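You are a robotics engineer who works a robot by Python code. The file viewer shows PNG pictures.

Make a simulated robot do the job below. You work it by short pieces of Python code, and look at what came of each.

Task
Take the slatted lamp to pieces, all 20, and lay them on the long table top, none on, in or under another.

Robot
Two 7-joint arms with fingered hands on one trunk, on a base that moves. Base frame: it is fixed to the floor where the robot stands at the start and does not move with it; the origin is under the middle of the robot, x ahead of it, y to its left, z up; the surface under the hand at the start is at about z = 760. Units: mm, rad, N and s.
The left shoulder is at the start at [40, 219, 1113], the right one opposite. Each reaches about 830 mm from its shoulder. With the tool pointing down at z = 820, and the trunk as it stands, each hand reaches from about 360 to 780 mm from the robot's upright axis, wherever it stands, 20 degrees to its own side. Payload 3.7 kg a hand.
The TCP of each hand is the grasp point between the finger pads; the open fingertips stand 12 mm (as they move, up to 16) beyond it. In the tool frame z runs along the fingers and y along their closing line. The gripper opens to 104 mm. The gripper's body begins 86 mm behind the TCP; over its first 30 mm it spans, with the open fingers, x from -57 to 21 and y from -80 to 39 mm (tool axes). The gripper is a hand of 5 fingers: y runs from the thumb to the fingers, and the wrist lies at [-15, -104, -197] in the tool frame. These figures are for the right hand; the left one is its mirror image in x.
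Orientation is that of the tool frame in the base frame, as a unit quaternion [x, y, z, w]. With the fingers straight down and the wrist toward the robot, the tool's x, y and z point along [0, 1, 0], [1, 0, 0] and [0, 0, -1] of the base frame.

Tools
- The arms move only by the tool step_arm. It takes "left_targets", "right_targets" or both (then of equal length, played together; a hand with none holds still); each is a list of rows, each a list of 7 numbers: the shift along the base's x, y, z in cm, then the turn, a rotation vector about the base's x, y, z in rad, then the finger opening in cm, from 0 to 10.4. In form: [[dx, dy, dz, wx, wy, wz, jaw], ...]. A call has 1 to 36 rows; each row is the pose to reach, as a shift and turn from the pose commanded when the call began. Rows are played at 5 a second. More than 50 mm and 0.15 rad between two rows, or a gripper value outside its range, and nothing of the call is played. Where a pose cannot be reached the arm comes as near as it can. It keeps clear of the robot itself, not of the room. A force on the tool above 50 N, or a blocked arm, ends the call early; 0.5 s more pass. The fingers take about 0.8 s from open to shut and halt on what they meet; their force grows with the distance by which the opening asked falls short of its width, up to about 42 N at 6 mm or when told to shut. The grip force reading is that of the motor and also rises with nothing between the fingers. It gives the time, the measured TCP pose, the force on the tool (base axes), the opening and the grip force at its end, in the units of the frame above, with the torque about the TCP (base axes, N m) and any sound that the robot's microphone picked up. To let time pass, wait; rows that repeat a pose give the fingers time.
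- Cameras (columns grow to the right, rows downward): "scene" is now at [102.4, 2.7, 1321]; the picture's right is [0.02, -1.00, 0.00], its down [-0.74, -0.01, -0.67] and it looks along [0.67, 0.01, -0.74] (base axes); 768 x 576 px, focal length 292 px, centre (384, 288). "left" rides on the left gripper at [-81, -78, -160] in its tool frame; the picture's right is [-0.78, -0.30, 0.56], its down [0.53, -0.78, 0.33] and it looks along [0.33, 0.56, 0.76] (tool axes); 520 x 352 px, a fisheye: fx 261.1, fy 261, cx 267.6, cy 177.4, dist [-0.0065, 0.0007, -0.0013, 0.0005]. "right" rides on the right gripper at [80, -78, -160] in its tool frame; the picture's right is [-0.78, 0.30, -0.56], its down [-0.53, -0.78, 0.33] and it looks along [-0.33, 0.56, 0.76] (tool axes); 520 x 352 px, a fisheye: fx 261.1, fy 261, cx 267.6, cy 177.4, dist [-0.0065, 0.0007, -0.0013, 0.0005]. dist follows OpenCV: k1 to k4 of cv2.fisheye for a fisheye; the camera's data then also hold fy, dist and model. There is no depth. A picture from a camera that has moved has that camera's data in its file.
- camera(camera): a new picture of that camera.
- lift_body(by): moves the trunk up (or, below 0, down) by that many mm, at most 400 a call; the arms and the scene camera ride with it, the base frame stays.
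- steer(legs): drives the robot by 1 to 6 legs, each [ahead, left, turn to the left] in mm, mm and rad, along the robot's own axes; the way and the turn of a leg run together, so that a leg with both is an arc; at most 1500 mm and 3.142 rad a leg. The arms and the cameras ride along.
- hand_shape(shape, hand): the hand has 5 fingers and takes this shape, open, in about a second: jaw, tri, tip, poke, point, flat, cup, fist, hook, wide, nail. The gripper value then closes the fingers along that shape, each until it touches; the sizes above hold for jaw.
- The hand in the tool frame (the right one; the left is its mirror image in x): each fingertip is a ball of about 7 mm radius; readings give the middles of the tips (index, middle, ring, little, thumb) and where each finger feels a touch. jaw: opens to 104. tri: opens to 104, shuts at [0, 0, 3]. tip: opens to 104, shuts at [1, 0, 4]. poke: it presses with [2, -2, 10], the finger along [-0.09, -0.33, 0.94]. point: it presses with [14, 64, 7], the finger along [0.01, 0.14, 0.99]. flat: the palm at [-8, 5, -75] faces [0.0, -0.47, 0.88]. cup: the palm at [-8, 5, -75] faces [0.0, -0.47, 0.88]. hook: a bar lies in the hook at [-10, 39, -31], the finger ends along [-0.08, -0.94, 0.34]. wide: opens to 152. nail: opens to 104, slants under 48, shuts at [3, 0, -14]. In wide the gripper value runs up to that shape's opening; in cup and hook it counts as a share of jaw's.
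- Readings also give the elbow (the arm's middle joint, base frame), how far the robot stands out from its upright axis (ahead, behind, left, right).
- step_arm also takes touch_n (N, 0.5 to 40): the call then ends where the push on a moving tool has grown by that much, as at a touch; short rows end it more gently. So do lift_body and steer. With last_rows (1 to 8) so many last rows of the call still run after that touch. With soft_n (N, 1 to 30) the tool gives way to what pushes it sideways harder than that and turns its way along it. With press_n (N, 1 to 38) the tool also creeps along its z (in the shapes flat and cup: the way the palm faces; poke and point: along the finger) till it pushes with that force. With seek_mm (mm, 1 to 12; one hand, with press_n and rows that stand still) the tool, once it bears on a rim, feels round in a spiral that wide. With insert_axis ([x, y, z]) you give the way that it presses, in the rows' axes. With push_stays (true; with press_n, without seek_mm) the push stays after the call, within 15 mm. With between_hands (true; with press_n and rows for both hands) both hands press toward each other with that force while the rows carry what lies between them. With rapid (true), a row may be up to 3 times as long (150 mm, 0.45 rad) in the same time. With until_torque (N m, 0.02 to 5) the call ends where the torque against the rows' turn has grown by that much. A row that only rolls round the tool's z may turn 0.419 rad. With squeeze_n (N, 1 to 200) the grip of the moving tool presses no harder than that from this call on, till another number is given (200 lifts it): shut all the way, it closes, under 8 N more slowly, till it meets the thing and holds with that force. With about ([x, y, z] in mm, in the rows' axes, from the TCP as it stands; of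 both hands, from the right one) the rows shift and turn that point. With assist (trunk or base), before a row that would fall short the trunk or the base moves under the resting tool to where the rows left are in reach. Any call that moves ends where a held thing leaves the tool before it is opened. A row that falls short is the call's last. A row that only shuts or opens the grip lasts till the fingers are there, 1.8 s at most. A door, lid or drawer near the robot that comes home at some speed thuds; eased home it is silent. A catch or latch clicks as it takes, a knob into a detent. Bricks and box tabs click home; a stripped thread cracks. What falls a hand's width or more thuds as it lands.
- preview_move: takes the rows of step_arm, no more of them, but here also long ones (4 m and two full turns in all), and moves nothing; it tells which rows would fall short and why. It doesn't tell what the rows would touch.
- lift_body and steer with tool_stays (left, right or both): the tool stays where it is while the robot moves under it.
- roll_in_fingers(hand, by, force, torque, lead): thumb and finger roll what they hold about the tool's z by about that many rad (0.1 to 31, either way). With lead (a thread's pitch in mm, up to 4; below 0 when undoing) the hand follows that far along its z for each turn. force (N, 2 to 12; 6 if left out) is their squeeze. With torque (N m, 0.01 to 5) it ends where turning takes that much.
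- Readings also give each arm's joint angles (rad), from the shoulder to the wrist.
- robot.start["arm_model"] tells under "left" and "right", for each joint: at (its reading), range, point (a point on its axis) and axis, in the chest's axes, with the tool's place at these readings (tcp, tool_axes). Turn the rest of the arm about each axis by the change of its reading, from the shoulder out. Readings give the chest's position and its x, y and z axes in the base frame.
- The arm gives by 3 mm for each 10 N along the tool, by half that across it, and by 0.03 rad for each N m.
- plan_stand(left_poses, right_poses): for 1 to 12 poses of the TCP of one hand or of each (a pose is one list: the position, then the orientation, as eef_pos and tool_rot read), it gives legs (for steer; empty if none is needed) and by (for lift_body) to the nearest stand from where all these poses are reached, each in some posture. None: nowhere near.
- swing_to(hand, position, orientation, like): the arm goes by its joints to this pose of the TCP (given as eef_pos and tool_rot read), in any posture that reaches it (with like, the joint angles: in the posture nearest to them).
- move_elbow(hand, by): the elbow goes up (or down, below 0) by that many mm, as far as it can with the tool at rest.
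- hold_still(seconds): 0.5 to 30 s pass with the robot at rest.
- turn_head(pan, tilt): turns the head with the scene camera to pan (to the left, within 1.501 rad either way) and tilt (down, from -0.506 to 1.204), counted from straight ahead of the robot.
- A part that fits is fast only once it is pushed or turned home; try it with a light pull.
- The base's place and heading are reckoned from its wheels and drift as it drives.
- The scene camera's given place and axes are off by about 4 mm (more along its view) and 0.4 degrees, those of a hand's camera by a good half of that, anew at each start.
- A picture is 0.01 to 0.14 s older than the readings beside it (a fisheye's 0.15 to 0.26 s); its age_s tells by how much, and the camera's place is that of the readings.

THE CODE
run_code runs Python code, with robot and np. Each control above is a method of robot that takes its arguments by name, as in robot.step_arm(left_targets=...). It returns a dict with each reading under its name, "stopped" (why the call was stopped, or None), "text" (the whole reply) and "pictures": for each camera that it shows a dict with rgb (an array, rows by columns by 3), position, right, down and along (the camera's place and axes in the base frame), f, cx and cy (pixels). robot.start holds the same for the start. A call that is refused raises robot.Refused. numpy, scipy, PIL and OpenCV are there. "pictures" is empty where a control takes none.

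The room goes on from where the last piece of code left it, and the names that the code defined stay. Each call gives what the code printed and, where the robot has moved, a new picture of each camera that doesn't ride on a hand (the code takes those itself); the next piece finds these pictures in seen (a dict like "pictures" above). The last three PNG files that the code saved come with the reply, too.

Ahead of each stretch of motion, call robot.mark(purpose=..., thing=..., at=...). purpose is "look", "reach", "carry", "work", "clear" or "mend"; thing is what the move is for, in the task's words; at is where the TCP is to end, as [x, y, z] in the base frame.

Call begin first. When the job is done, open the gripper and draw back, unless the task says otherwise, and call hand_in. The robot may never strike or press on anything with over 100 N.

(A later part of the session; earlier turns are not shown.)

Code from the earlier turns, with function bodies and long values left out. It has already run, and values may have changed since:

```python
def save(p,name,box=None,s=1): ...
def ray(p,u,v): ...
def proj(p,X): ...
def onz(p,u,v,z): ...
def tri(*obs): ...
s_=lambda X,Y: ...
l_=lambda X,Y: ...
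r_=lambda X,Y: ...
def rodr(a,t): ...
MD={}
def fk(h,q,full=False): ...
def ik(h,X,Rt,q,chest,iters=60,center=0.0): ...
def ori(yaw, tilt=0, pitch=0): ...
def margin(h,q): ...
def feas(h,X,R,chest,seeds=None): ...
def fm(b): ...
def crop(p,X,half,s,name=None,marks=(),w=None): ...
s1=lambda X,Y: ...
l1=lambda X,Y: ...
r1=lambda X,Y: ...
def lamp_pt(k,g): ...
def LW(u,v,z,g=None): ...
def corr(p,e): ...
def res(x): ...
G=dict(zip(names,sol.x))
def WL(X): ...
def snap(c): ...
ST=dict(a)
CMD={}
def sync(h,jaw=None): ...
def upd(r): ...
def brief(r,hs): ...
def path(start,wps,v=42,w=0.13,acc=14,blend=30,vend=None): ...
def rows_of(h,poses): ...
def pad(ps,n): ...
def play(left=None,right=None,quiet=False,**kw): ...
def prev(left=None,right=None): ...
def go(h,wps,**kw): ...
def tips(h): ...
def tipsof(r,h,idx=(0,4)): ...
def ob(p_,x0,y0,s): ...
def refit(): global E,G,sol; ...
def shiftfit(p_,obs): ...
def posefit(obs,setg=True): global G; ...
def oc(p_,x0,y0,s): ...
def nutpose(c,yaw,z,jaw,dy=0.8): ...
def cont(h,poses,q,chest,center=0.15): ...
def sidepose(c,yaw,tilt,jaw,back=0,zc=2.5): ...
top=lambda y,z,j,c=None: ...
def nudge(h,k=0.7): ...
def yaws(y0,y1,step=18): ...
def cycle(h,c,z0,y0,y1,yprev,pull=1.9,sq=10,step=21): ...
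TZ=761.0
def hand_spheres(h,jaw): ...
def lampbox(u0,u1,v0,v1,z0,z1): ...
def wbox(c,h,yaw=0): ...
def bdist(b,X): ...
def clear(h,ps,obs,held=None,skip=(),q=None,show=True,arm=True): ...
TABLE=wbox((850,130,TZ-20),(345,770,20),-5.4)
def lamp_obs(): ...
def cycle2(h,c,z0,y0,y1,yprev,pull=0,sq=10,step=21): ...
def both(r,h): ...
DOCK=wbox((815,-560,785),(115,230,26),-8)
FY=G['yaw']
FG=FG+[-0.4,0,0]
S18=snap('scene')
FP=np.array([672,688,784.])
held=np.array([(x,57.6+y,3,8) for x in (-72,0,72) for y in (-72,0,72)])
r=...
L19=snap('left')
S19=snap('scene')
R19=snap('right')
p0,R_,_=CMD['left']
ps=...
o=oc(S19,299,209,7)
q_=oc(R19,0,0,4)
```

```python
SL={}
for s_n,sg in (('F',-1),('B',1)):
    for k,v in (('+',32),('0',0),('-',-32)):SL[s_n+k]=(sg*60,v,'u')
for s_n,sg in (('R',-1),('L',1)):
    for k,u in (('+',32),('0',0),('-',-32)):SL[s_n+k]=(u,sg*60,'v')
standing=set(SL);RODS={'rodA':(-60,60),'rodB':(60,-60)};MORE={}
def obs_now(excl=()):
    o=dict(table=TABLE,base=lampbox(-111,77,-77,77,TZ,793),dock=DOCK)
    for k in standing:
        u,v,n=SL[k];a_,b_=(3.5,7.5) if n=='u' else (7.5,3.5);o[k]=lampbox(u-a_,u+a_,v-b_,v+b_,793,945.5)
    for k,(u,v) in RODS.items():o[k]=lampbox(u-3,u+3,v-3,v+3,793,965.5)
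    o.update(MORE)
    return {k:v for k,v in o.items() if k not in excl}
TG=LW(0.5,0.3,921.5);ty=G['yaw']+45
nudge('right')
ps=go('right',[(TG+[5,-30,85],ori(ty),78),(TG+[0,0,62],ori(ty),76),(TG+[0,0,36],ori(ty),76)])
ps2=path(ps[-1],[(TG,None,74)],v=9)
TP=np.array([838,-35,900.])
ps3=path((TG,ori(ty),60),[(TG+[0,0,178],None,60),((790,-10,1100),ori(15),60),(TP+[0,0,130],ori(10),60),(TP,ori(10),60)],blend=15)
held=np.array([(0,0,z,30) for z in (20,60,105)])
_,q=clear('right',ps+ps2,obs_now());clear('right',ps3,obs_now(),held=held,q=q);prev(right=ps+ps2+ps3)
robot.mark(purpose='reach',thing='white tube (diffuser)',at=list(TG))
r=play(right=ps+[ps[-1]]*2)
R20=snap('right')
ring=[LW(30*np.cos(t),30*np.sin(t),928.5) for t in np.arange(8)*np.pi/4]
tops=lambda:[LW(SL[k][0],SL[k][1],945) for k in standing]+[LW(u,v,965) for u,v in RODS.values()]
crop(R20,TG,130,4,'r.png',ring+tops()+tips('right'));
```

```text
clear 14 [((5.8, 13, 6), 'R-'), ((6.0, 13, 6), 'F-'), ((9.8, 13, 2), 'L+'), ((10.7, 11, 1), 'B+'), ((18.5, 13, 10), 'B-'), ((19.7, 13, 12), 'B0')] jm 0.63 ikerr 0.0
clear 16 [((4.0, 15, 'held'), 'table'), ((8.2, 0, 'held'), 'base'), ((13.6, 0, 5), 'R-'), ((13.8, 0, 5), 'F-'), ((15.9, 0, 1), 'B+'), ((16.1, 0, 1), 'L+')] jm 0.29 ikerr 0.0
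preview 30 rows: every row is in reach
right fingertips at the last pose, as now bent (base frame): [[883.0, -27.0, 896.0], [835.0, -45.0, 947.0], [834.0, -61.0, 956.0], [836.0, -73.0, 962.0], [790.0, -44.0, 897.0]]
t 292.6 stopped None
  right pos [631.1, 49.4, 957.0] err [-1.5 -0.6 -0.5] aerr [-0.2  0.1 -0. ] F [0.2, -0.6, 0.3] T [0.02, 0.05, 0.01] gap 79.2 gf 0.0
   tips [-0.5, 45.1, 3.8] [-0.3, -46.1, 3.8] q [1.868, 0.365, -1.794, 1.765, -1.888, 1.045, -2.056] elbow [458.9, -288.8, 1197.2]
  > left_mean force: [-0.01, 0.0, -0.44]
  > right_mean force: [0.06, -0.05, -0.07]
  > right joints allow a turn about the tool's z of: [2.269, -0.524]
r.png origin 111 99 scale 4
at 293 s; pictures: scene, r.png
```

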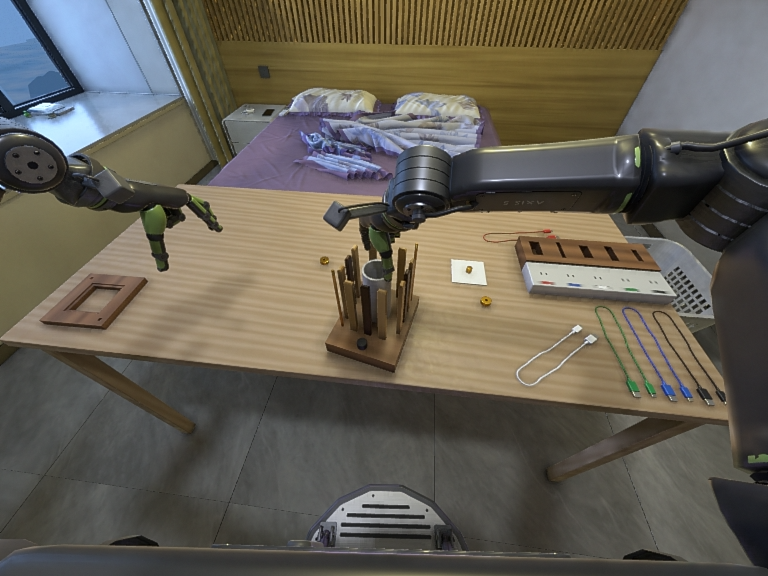

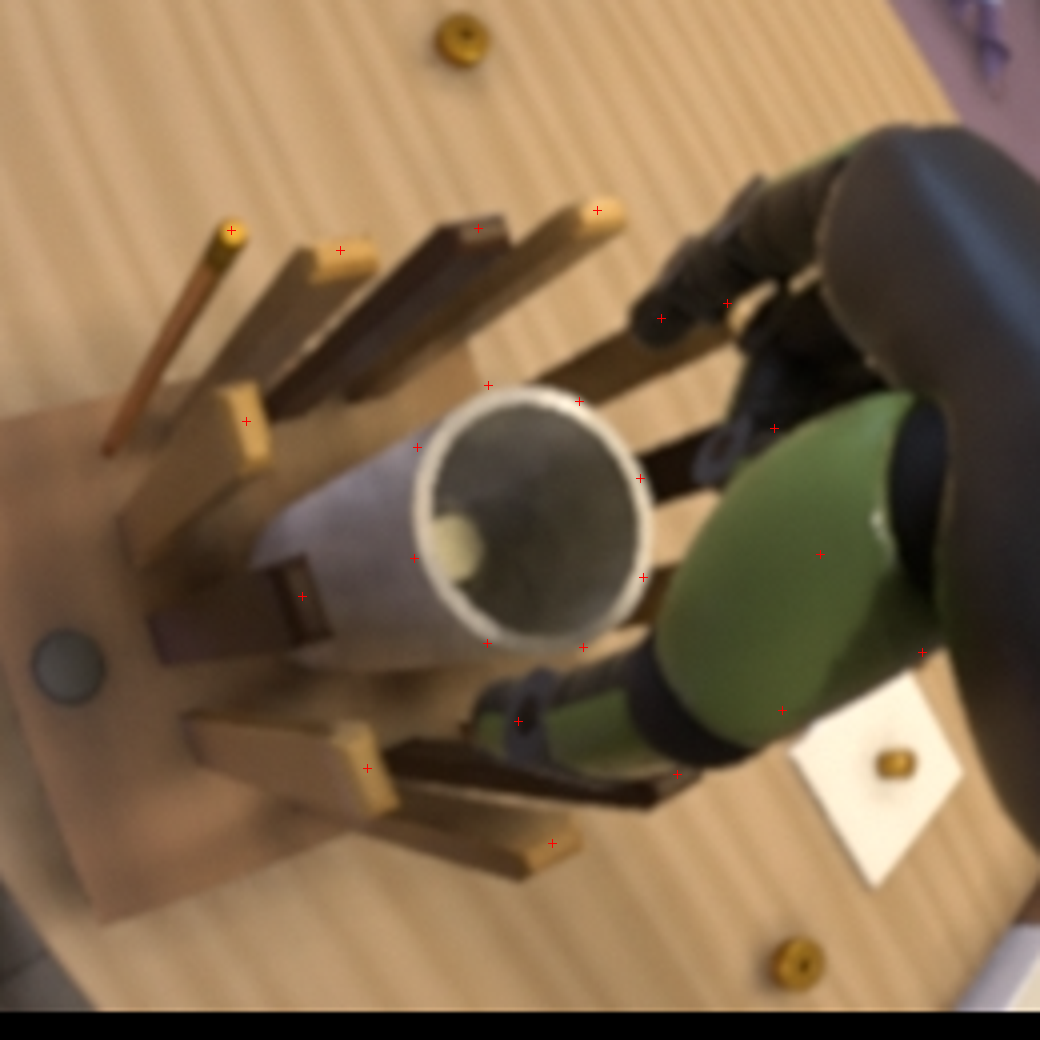

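```python
nudge('right');TG=LW(1.0,0.0,921.5)
r=play(right=go('right',[(TG,ori(ty),72)],v=10),touch_n=3)
if not r['stopped']:
    r=play(right=[(TG,ori(ty),66),(TG,ori(ty),0)],squeeze_n=12)
    robot.mark(purpose='carry',thing='white tube (diffuser)',at=[838,-35,893])
    r=play(right=go('right',[(TG+[0,0,20],None,0)],v=5),touch_n=5)
R20=snap('right');S20=snap('scene')
crop(R20,TG,130,4,'r.png',ring+tops()+tips('right'));crop(S20,(630,54,890),75,7,'a.png');
```

```text
t 294.5 stopped None
  right pos [633.1, 49.6, 921.3] err [ 0.2  0.  -0.2] aerr [0.2 0.  0.1] F [-0.1, -0.1, -0.1] T [0.0, 0.01, 0.02] gap 77.1 gf 0.0
   tips [-0.3, 43.2, 4.5] [0.2, -43.5, 4.0] q [1.801, 0.361, -1.831, 1.77, -1.981, 1.002, -2.009] elbow [463.7, -288.3, 1177.4]
  > right joints allow a turn about the tool's z of: [2.443, -0.524]
t 297.0 stopped None
  right pos [633.3, 49.5, 920.9] err [ 0.4 -0.1 -0.6] aerr [0.2 0.  0.1] F [-0.5, 0.3, -0.9] T [0.02, -0.03, 0.0] gap 49.8 gf 11.8
   tips [-0.5, 27.6, 4.3] [-0.2, -37.4, 3.0] q [1.801, 0.361, -1.831, 1.77, -1.983, 1.002, -2.009] elbow [463.7, -288.3, 1177.4]
  > left_mean force: [-0.1, -0.12, -0.09]
  > right_mean force: [0.3, 0.17, 0.13]
  > right_touch: [[0.7, 21.8, 4.2], -, -, -, [-0.2, -33.4, 2.7]]
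  > right joints allow a turn about the tool's z of: [2.443, -0.524]
t 298.5 stopped None
  right pos [633.6, 48.6, 942.8] err [ 0.7 -1.   1.3] aerr [0.2 0.  0.1] F [0.7, -0.3, -1.4] T [-0.02, -0.01, -0.01] gap 49.6 gf 11.9
   tips [0.0, 26.5, 4.0] [-0.2, -37.4, 3.0] q [1.836, 0.367, -1.805, 1.763, -1.927, 1.025, -2.042] elbow [461.4, -288.1, 1187.0]
  > right_touch: [[0.0, 23.4, 3.3], -, -, -, [-0.2, -32.9, 2.9]]
  > right joints allow a turn about the tool's z of: [2.269, -0.524]
r.png origin 119 97 scale 4
a.png origin 300 209 scale 7
at 299 s; pictures: scene, r.png, a.png
```

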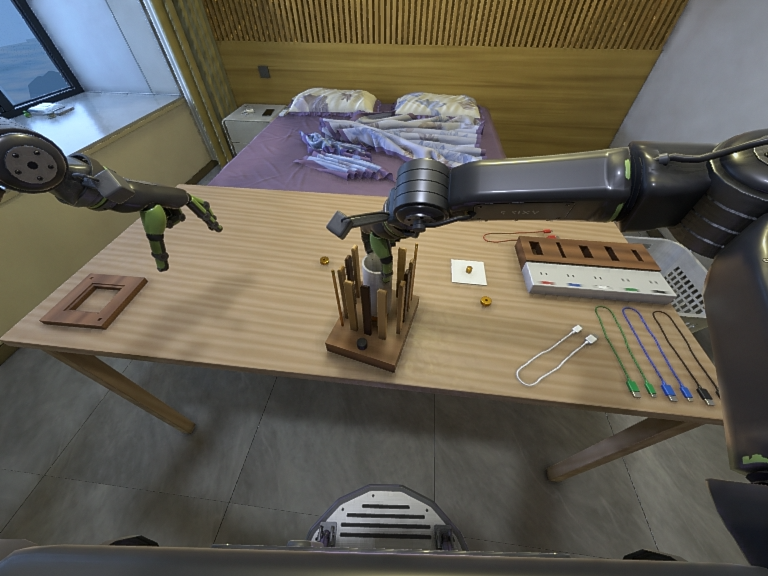

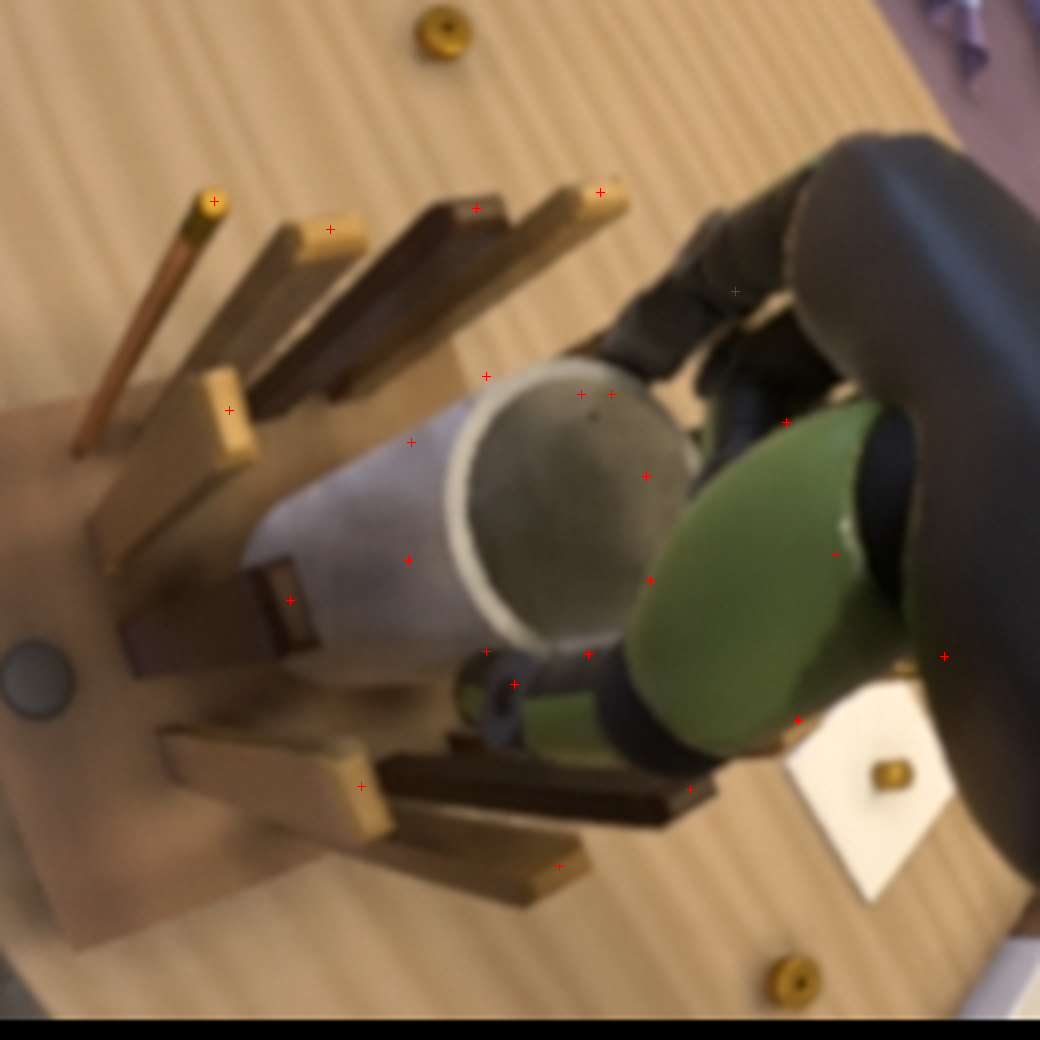

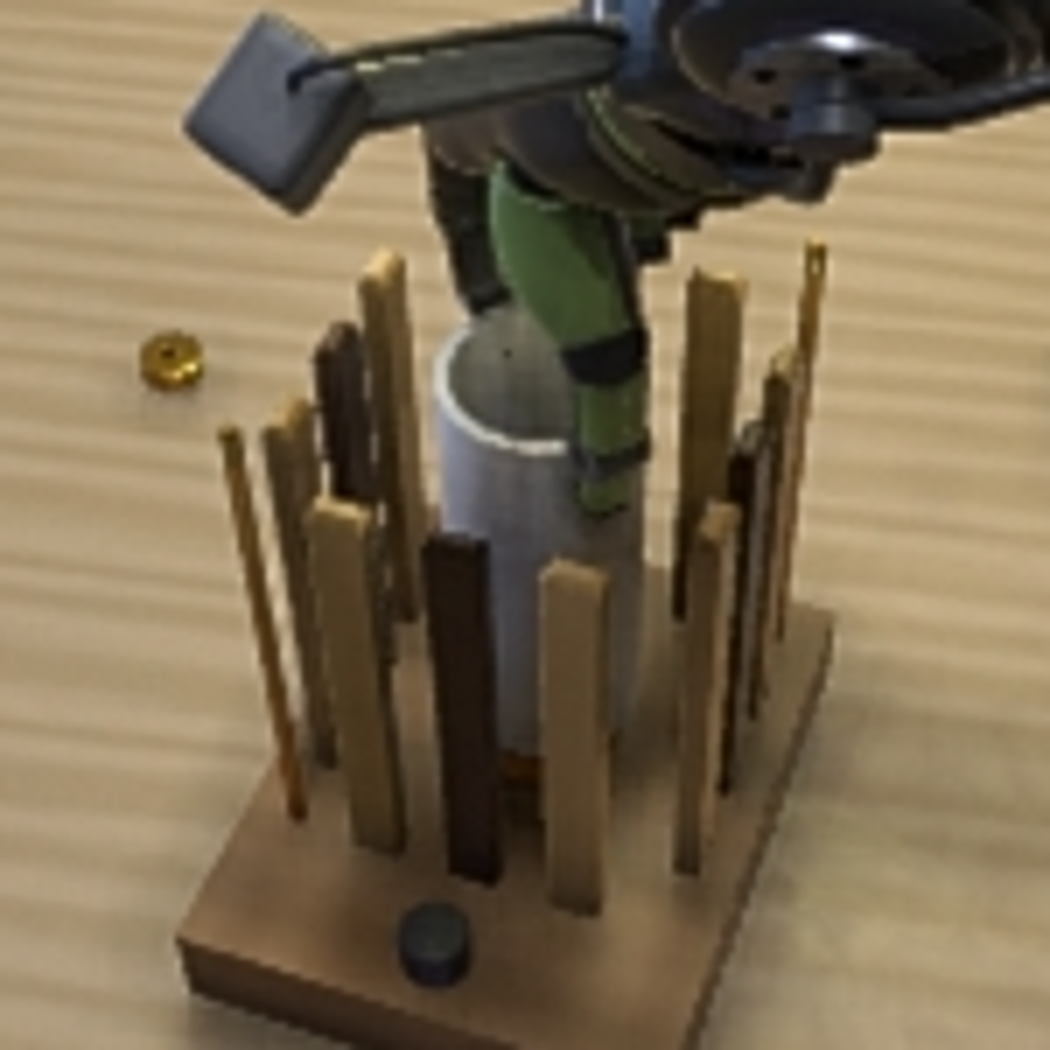

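```python
d=ori(ty)[:,1]*2.5
r=play(right=go('right',[(TG+d+[0,0,40],None,0),(TG+d+[0,0,178],None,0)],v=22))
R20=snap('right');S20=snap('scene');L20=snap('left')
crop(R20,TG,130,4,'r.png');crop(S20,(630,54,930),95,6,'a.png');save(L20,'l.png',(320,0,520,250),4)
```

```text
t 300.6 stopped None
  right pos [635.9, 50.6, 1100.0] err [ 0.7 -0.1  0.5] aerr [0.1 0.1 0.1] F [-0.9, -0.9, -0.8] T [-0.02, -0.02, 0.03] gap 49.6 gf 11.7
   tips [0.0, 26.5, 4.0] [-0.2, -37.4, 3.0] q [2.061, 0.339, -1.62, 1.576, -1.574, 1.227, -2.295] elbow [437.9, -280.5, 1254.8]
  > right_touch: [[-0.2, 23.2, 5.1], -, -, -, [-0.3, -33.2, 2.7]]
  > right joints allow a turn about the tool's z of: [1.745, -0.524]
r.png origin 60 118 scale 4
a.png origin 279 175 scale 6
at 301 s; pictures: scene, r.png, a.png, l.png
```

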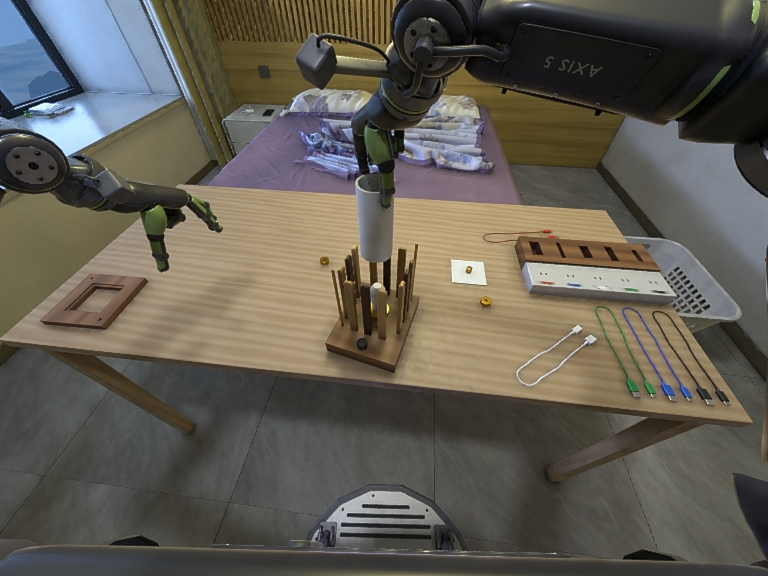

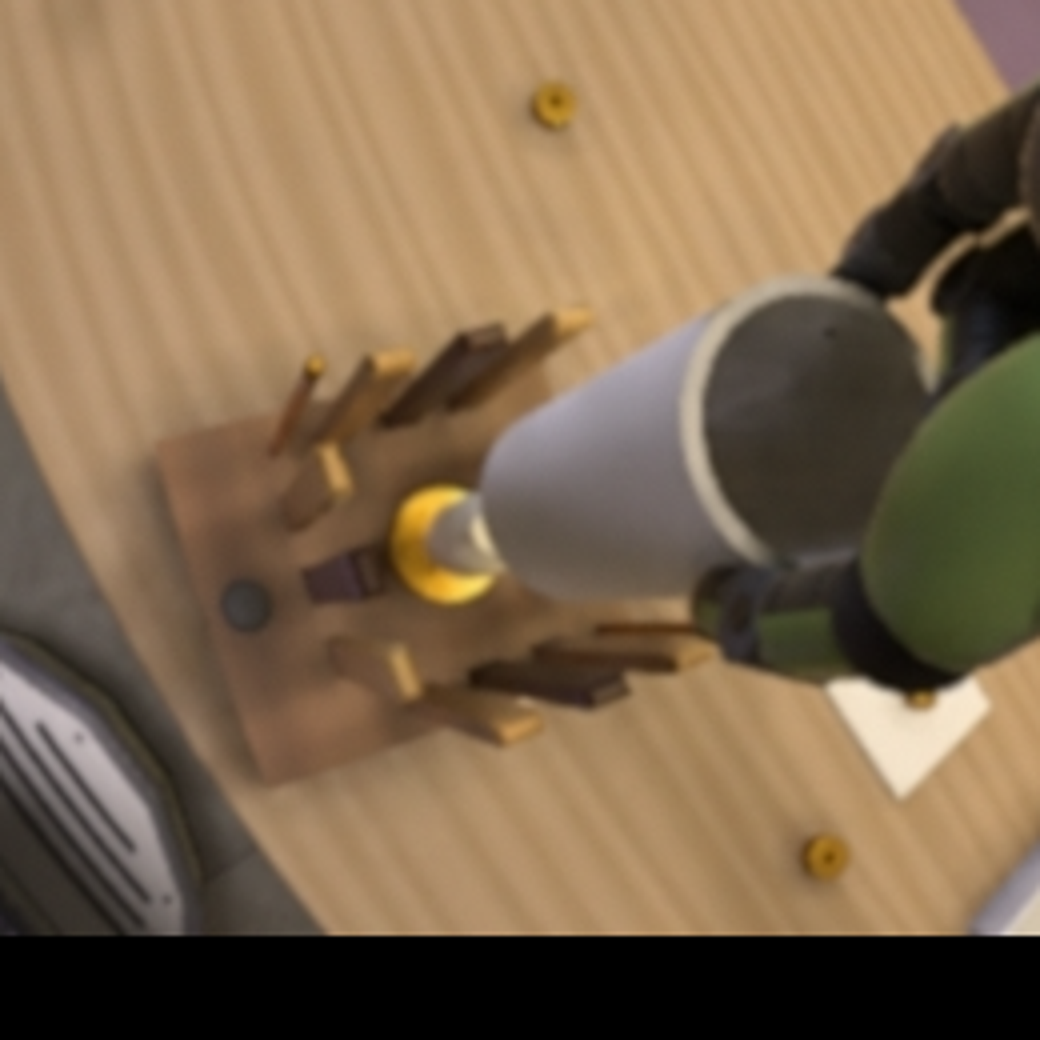

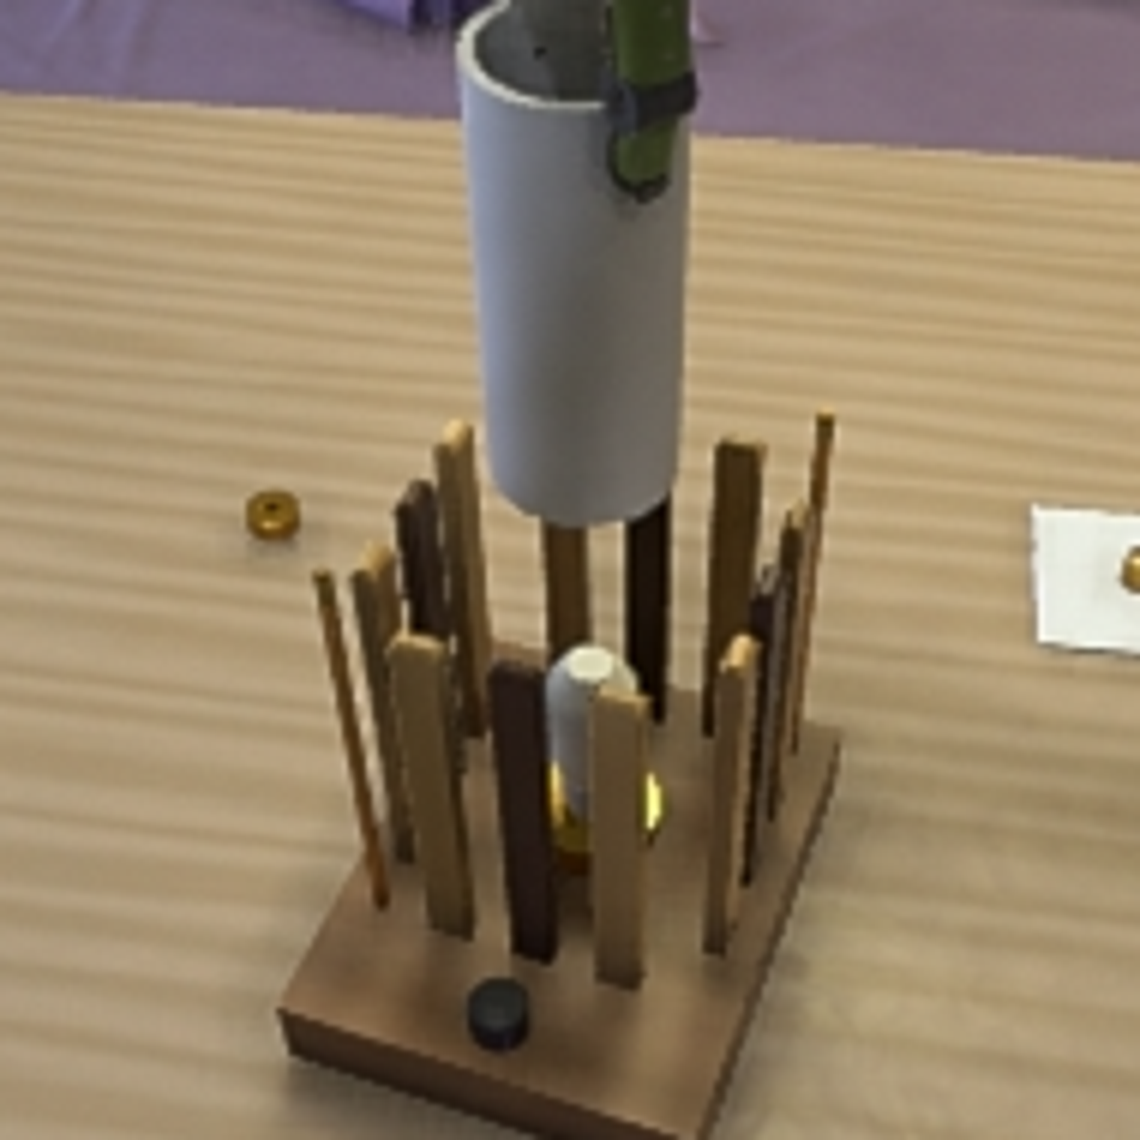

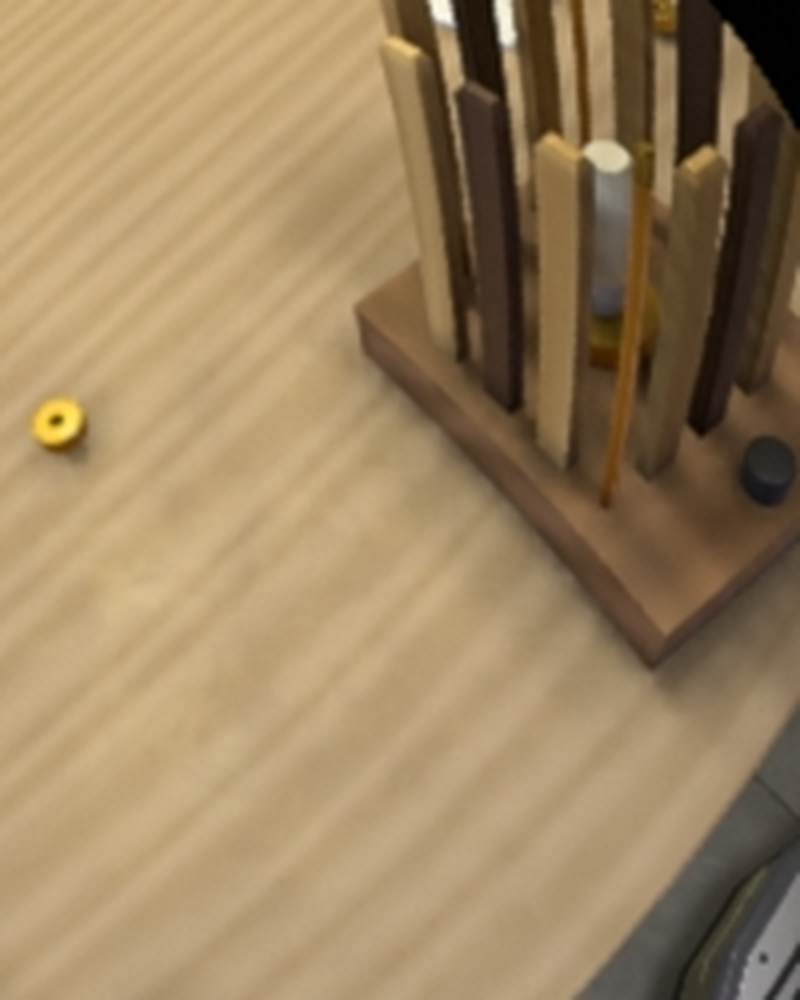

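```python
TP=np.array([840,-35,902.])
ps=go('right',[((780,-5,1104),ori(18),0),(TP+[0,0,140],ori(10),0),(TP,ori(10),0)],blend=25,v=38)
clear('right',ps,obs_now(),held=held+[0,-5,0,0])
r=play(right=ps)
r=play(right=go('right',[(TP+[0,0,-22],None,0)],v=4),touch_n=2.5)
R20=snap('right');S20=snap('scene')
crop(R20,ST['right_eef_pos'],130,4,'r.png');crop(S20,(700,20,860),95,6,'a.png');
```

```text
clear 12 [((6.0, 11, 'held'), 'table'), ((22.0, 1, 'held'), 'B0'), ((26.1, 1, 'held'), 'B-'), ((29.1, 1, 'held'), 'B+'), ((33.0, 1, 'held'), 'rodB'), ((43.1, 1, 'held'), 'R+')] jm 0.26 ikerr 0.0
t 303.5 stopped None
  right pos [840.3, -35.2, 901.2] err [ 0.3 -0.2 -0.8] aerr [-0.1 -0.2  0.2] F [0.5, -0.2, -1.4] T [0.02, -0.01, 0.0] gap 49.5 gf 12.0
   tips [0.0, 26.5, 4.0] [-0.2, -37.4, 3.0] q [1.621, 0.133, -1.785, 0.75, -1.71, 0.887, -2.587] elbow [482.2, -214.6, 1122.3]
  > right_touch: [[0.3, 23.1, 4.4], -, -, -, [0.3, -32.3, 2.4]]
  > right joints allow a turn about the tool's z of: [0.698, -0.175]
t 305.4 stopped stopped in row 6 (right hand): the force on the tool changed by as much as was asked; the commanded pose now lies on the row's line, as far along as the tool got
  right pos [840.3, -35.5, 885.4] err [ 0.3 -0.5  5.4] aerr [-0.1 -0.2  0.1] F [0.7, -0.3, -0.5] T [-0.01, 0.01, 0.01] gap 49.4 gf 12.2
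   tips [0.0, 26.5, 4.0] [-0.2, -37.4, 3.0] q [1.595, 0.129, -1.792, 0.742, -1.723, 0.86, -2.581] elbow [483.3, -215.5, 1119.3]
  > right_touch: [[0.2, 23.9, 4.4], -, -, -, [0.3, -32.7, 3.4]]
  > right joints allow a turn about the tool's z of: [0.698, -0.175]
  > stopped in row 6 (right hand): the force on the tool changed by as much as was asked; the commanded pose now lies on the row's line, as far along as the tool got
r.png origin 133 91 scale 4
a.png origin 296 176 scale 6
at 305 s; pictures: scene, r.png, a.png
```

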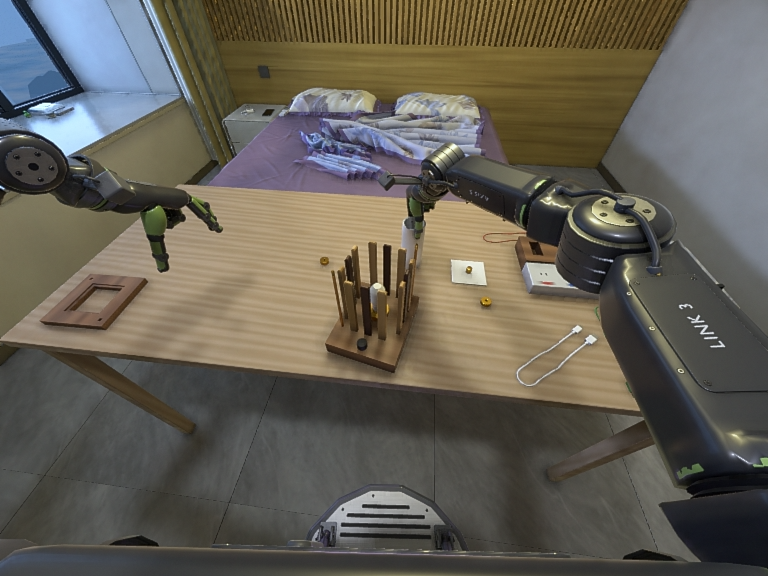

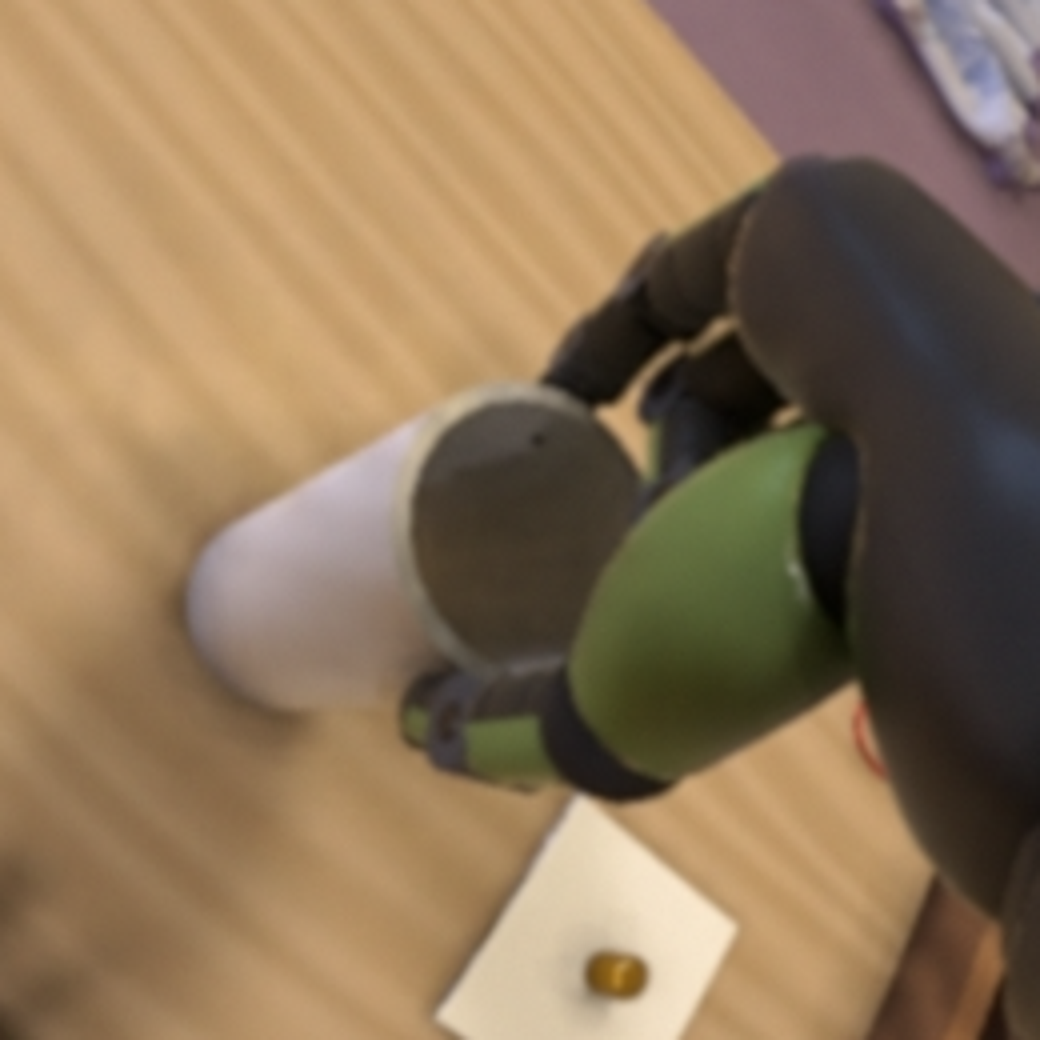

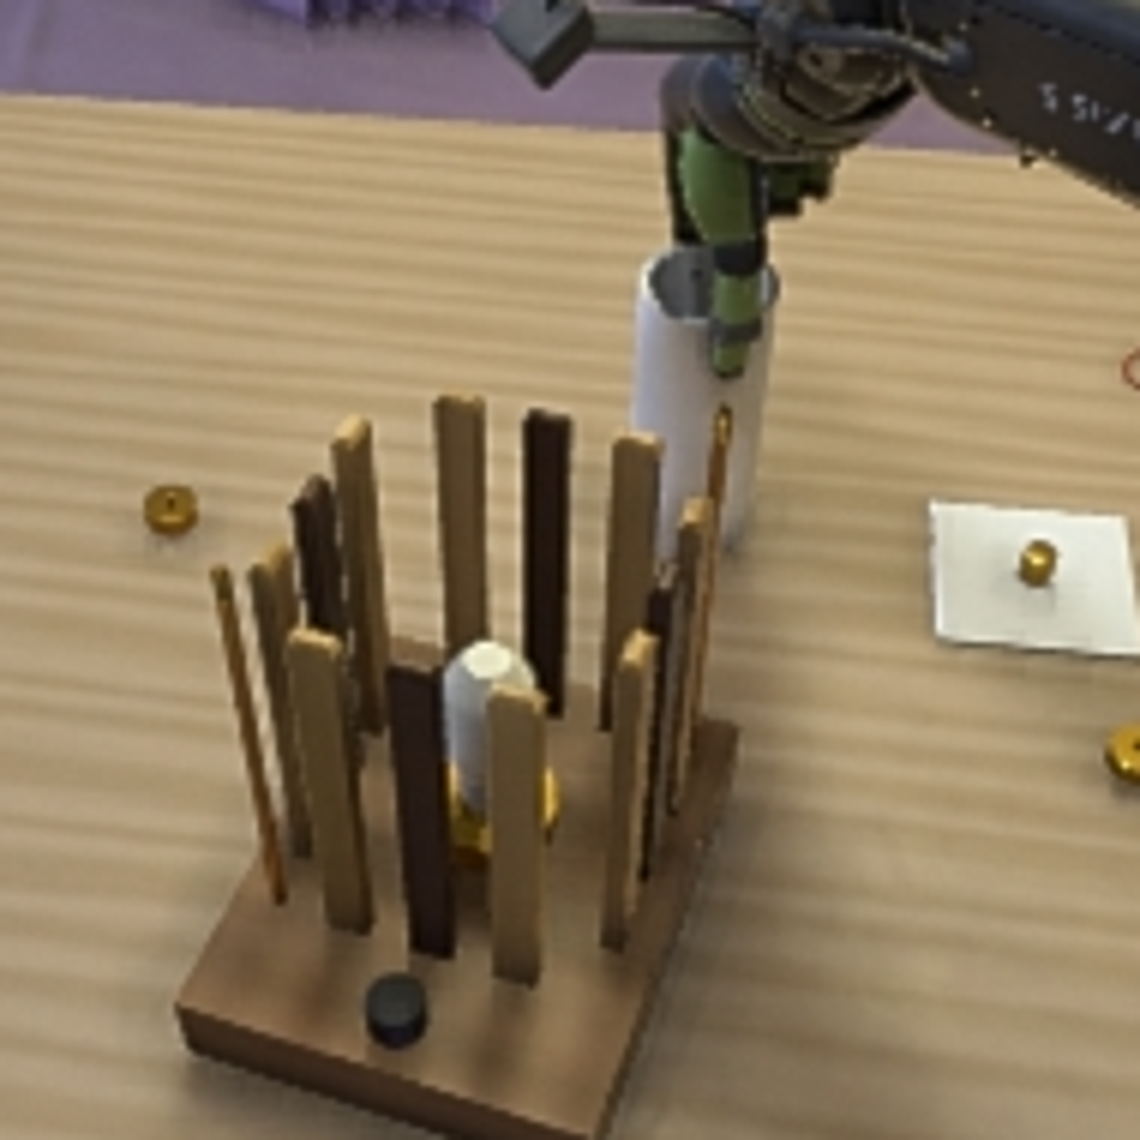

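```python
p0,R_,_=CMD['right']
robot.mark(purpose='clear',thing='white tube (diffuser)',at=[640,-230,1000])
ps=[(p0,R_,82)]+path((p0,R_,82),[(p0+[0,0,60],None,84),((790,-110,1000),ori(5),84),((640,-230,1000),ori(0),84)])
clear('right',ps,obs_now())
play(right=ps,quiet=True)
MORE['tube']=wbox((837,-36,828),(31,31,67));MORE['bulb']=lampbox(-18,18,-18,18,793,888);MORE['sock']=lampbox(-27,27,-27,27,793,818);MORE['knob']=lampbox(-103,-81,-11,11,793,811)
MORE['nutA']=wbox((829.5,204.7,768),(13,13,7));MORE['nutB']=wbox((690,-213.6,768),(13,13,7));MORE['frame']=wbox((678,746,768.5),(77,77,7.5),-5.4);MORE['lid']=wbox((798,-191,770),(46,46,10),-6)
e1=np.array([np.cos(np.radians(5.4)),-np.sin(np.radians(5.4)),0]);e2=np.array([np.sin(np.radians(5.4)),np.cos(np.radians(5.4)),0])
def slot(a_,b_,z=TZ+9.5):return np.array([476,0,z])+a_*e1+b_*e2
chest=np.array(ST['chest position']);qL=MD['left']['q0']
for a_ in (45,235):
    print(a_,[(b_,fm(feas('left',slot(a_,b_),ori(-95.4,45),chest))) for b_ in range(230,620,42)])
    print(a_,'up',[(b_,fm(feas('left',slot(a_+45,b_,TZ+130),ori(-95.4,45),chest))) for b_ in range(230,620,42)])
def slat_grasp(k,t,jaw=20,back=0,top_=None,bias=1.5,depth=10.5):
    u,v,n=SL[k];psi=G['yaw'] if n=='u' else G['yaw']-90
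    c=(LW(u,v,945.5) if top_ is None else np.array(top_))-[0,0,depth]+ori(psi)[:,0]*bias
    R=ori(psi,t);return (c-R[:,2]*3.2+[0,0,back],R,jaw)
order=['L+','L0','L-','B+','B0','B-','F-','F0','F+','R-','R0','R+'];st0=set(standing)
for k in order:
    out=[]
    for t in (-45,-35,-25,-15,0,15,25):
        g=slat_grasp(k,t);o,_=clear('left',[g],obs_now([k]),show=False,arm=False);m=min(o.items(),key=lambda kv:kv[1][0])
        out.append(f"{t}:{m[1][0]:.0f}{m[0]}/{fm(feas('left',g[0],g[1],chest))}")
    print(k,' | '.join(out));standing.discard(k)
standing=st0
S21=snap('scene');crop(S21,(700,20,860),95,6,'a.png');
```

```text
clear 12 [((82.5, 0, 17), 'rodB'), ((93.6, 0, 18), 'B+'), ((94.0, 0, 18), 'B0'), ((95.7, 1, 6), 'B-'), ((109.9, 0, 18), 'L+'), ((112.2, 0, 17), 'R+')] jm 0.38 ikerr 0.0
45 [(230, '0.41'), (272, '0.48'), (314, '0.56'), (356, '0.67'), (398, '0.79'), (440, '0.76'), (482, '0.66'), (524, '0.56'), (566, '0.43'), (608, '0.26')]
45 up [(230, '0.36'), (272, '0.43'), (314, '0.52'), (356, '0.62'), (398, '0.74'), (440, '0.71'), (482, '0.62'), (524, '0.53'), (566, '0.43'), (608, '0.33')]
235 [(230, '1.06'), (272, '1.07'), (314, '0.97'), (356, '0.85'), (398, '0.72'), (440, '0.58'), (482, '0.34'), (524, ' -- '), (566, ' -- '), (608, ' -- ')]
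235 up [(230, '1.01'), (272, '0.94'), (314, '0.87'), (356, '0.80'), (398, '0.72'), (440, '0.64'), (482, '0.10'), (524, ' -- '), (566, ' -- '), (608, ' -- ')]
L+ -45:2B+/ --  | -35:6B+/ --  | -25:8B+/ --  | -15:11B+/ --  | 0:14B+/0.33 | 15:16B+/0.54 | 25:16B+/0.67
L0 -45:-3B+/ --  | -35:3B+/ --  | -25:9B+/ --  | -15:18B+/0.14 | 0:21L-/0.36 | 15:21L-/0.56 | 25:20L-/0.68
L- -45:1B+/ --  | -35:9B+/ --  | -25:19F+/0.05 | -15:19F+/0.20 | 0:17F+/0.40 | 15:14F+/0.58 | 25:12F+/0.69
B+ -45:22B0/0.87 | -35:22B0/0.86 | -25:21B0/0.81 | -15:21B0/0.74 | 0:21B0/0.62 | 15:21B0/0.48 | 25:20B0/0.38
B0 -45:22B-/0.84 | -35:22B-/0.85 | -25:21B-/0.81 | -15:21B-/0.73 | 0:21B-/0.60 | 15:21B-/0.46 | 25:20B-/0.37
B- -45:19R+/0.81 | -35:19R+/0.81 | -25:19R+/0.79 | -15:19R+/0.72 | 0:16R+/0.59 | 15:13R+/0.45 | 25:10R+/0.35
F- -45:-14rodA/0.47 | -35:-4F+/0.43 | -25:5F+/0.41 | -15:11F0/0.41 | 0:17R-/0.42 | 15:14R-/0.33 | 25:12R-/0.29
F0 -45:-11rodA/0.50 | -35:-4rodA/0.46 | -25:-5rodA/0.43 | -15:-3rodA/0.41 | 0:12rodA/0.41 | 15:19F+/0.33 | 25:19F+/0.28
F+ -45:-3rodA/0.55 | -35:-3rodA/0.50 | -25:-3rodA/0.46 | -15:-1rodA/0.43 | 0:2rodA/0.41 | 15:9rodA/0.35 | 25:15rodA/0.25
R- -45:-14rodB/ --  | -35:-4R+/0.04 | -25:5R+/0.21 | -15:11R0/0.35 | 0:18R0/0.54 | 15:19R0/0.70 | 25:19R0/0.67
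R0 -45:-11rodB/ --  | -35:-4rodB/ --  | -25:-5rodB/0.12 | -15:-3rodB/0.30 | 0:12rodB/0.51 | 15:19R+/0.69 | 25:19R+/0.80
R+ -45:-3rodB/ --  | -35:-3rodB/ --  | -25:-3rodB/ --  | -15:-1rodB/0.23 | 0:2rodB/0.47 | 15:9rodB/0.67 | 25:15rodB/0.75
a.png origin 296 176 scale 6
at 310 s; pictures: scene, a.png
```

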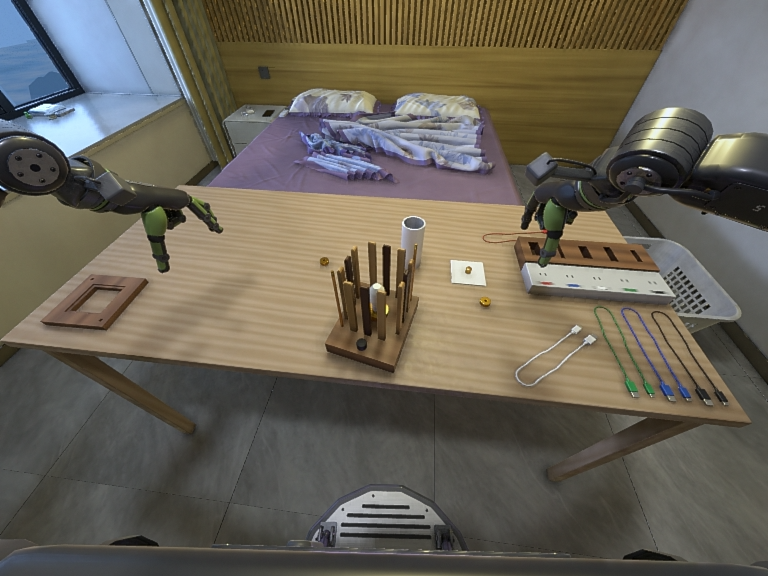

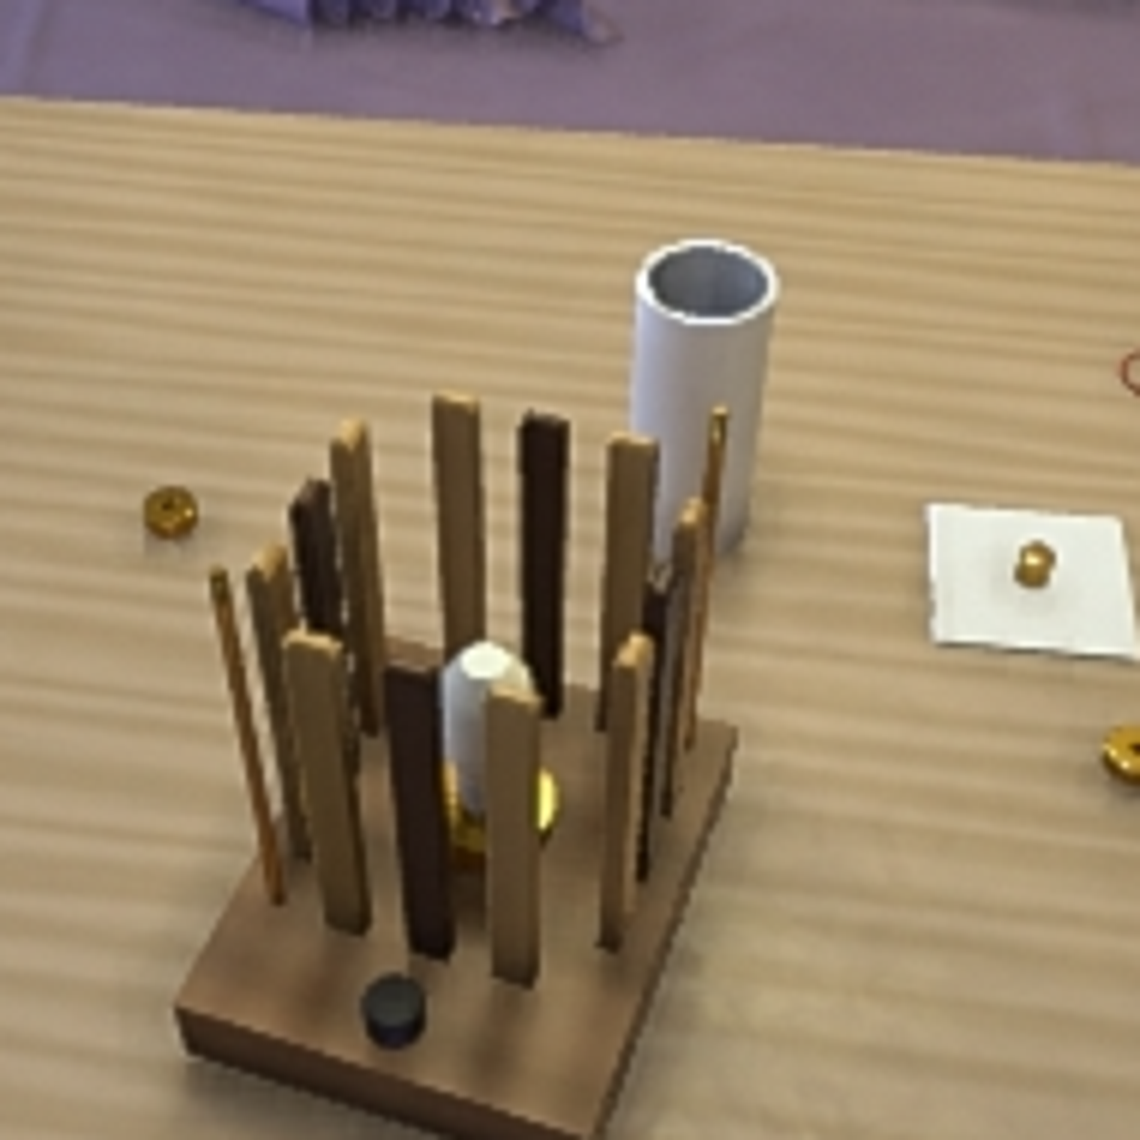

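```python
k='L+';g=slat_grasp(k,0)
robot.mark(purpose='reach',thing='slat 1',at=list(g[0]))
r=upd(robot.hand_shape(shape='tip',hand='left'));nudge('left');CMD['left'][2]=104
gu=slat_grasp(k,0,back=26)
ps=go('left',[(gu[0]+[0,40,42],g[1],24),(gu[0]+[0,0,22],g[1],22),gu])
clear('left',ps,obs_now());prev(left=ps)
r=play(left=ps+[ps[-1]]*2)
L22=snap('left')
crop(L22,g[0],100,5,'l.png',tops()+tips('left'));
```

```text
clear 16 [((12.6, 15, 0), 'L+'), ((20.7, 15, 0), 'B+'), ((25.3, 15, 0), 'L0'), ((37.5, 15, 1), 'B0'), ((53.9, 15, 0), 'L-'), ((61.8, 15, 1), 'B-')] jm 0.29 ikerr 0.0
preview 16 rows: every row is in reach
left fingertips at the last pose, as now bent (base frame): [[662.0, 43.0, 962.0], [691.0, 96.0, 1008.0], [707.0, 95.0, 1020.0], [718.0, 94.0, 1026.0], [700.0, 152.0, 963.0]]
t 315.3 stopped None
  left pos [681.8, 97.0, 965.0] err [-1.   0.9  0.8] aerr [0.  0.1 0.4] F [0.6, 0.4, -0.2] T [0.0, 0.02, -0.02] gap 18.4 gf 0.0
   tips [-0.8, 17.0, 4.8] [-0.3, -18.2, 3.6] q [1.669, 0.363, -1.593, 0.942, 2.262, -1.463, -1.319] elbow [471.6, 337.2, 1143.5]
  > left_mean force: [0.06, 0.16, -0.38]
  > right_mean force: [-0.07, 0.15, 0.04]
  > left joints allow a turn about the tool's z of: [0.524, -4.014]
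l.png origin 188 133 scale 5
at 315 s; pictures: scene, l.png
```

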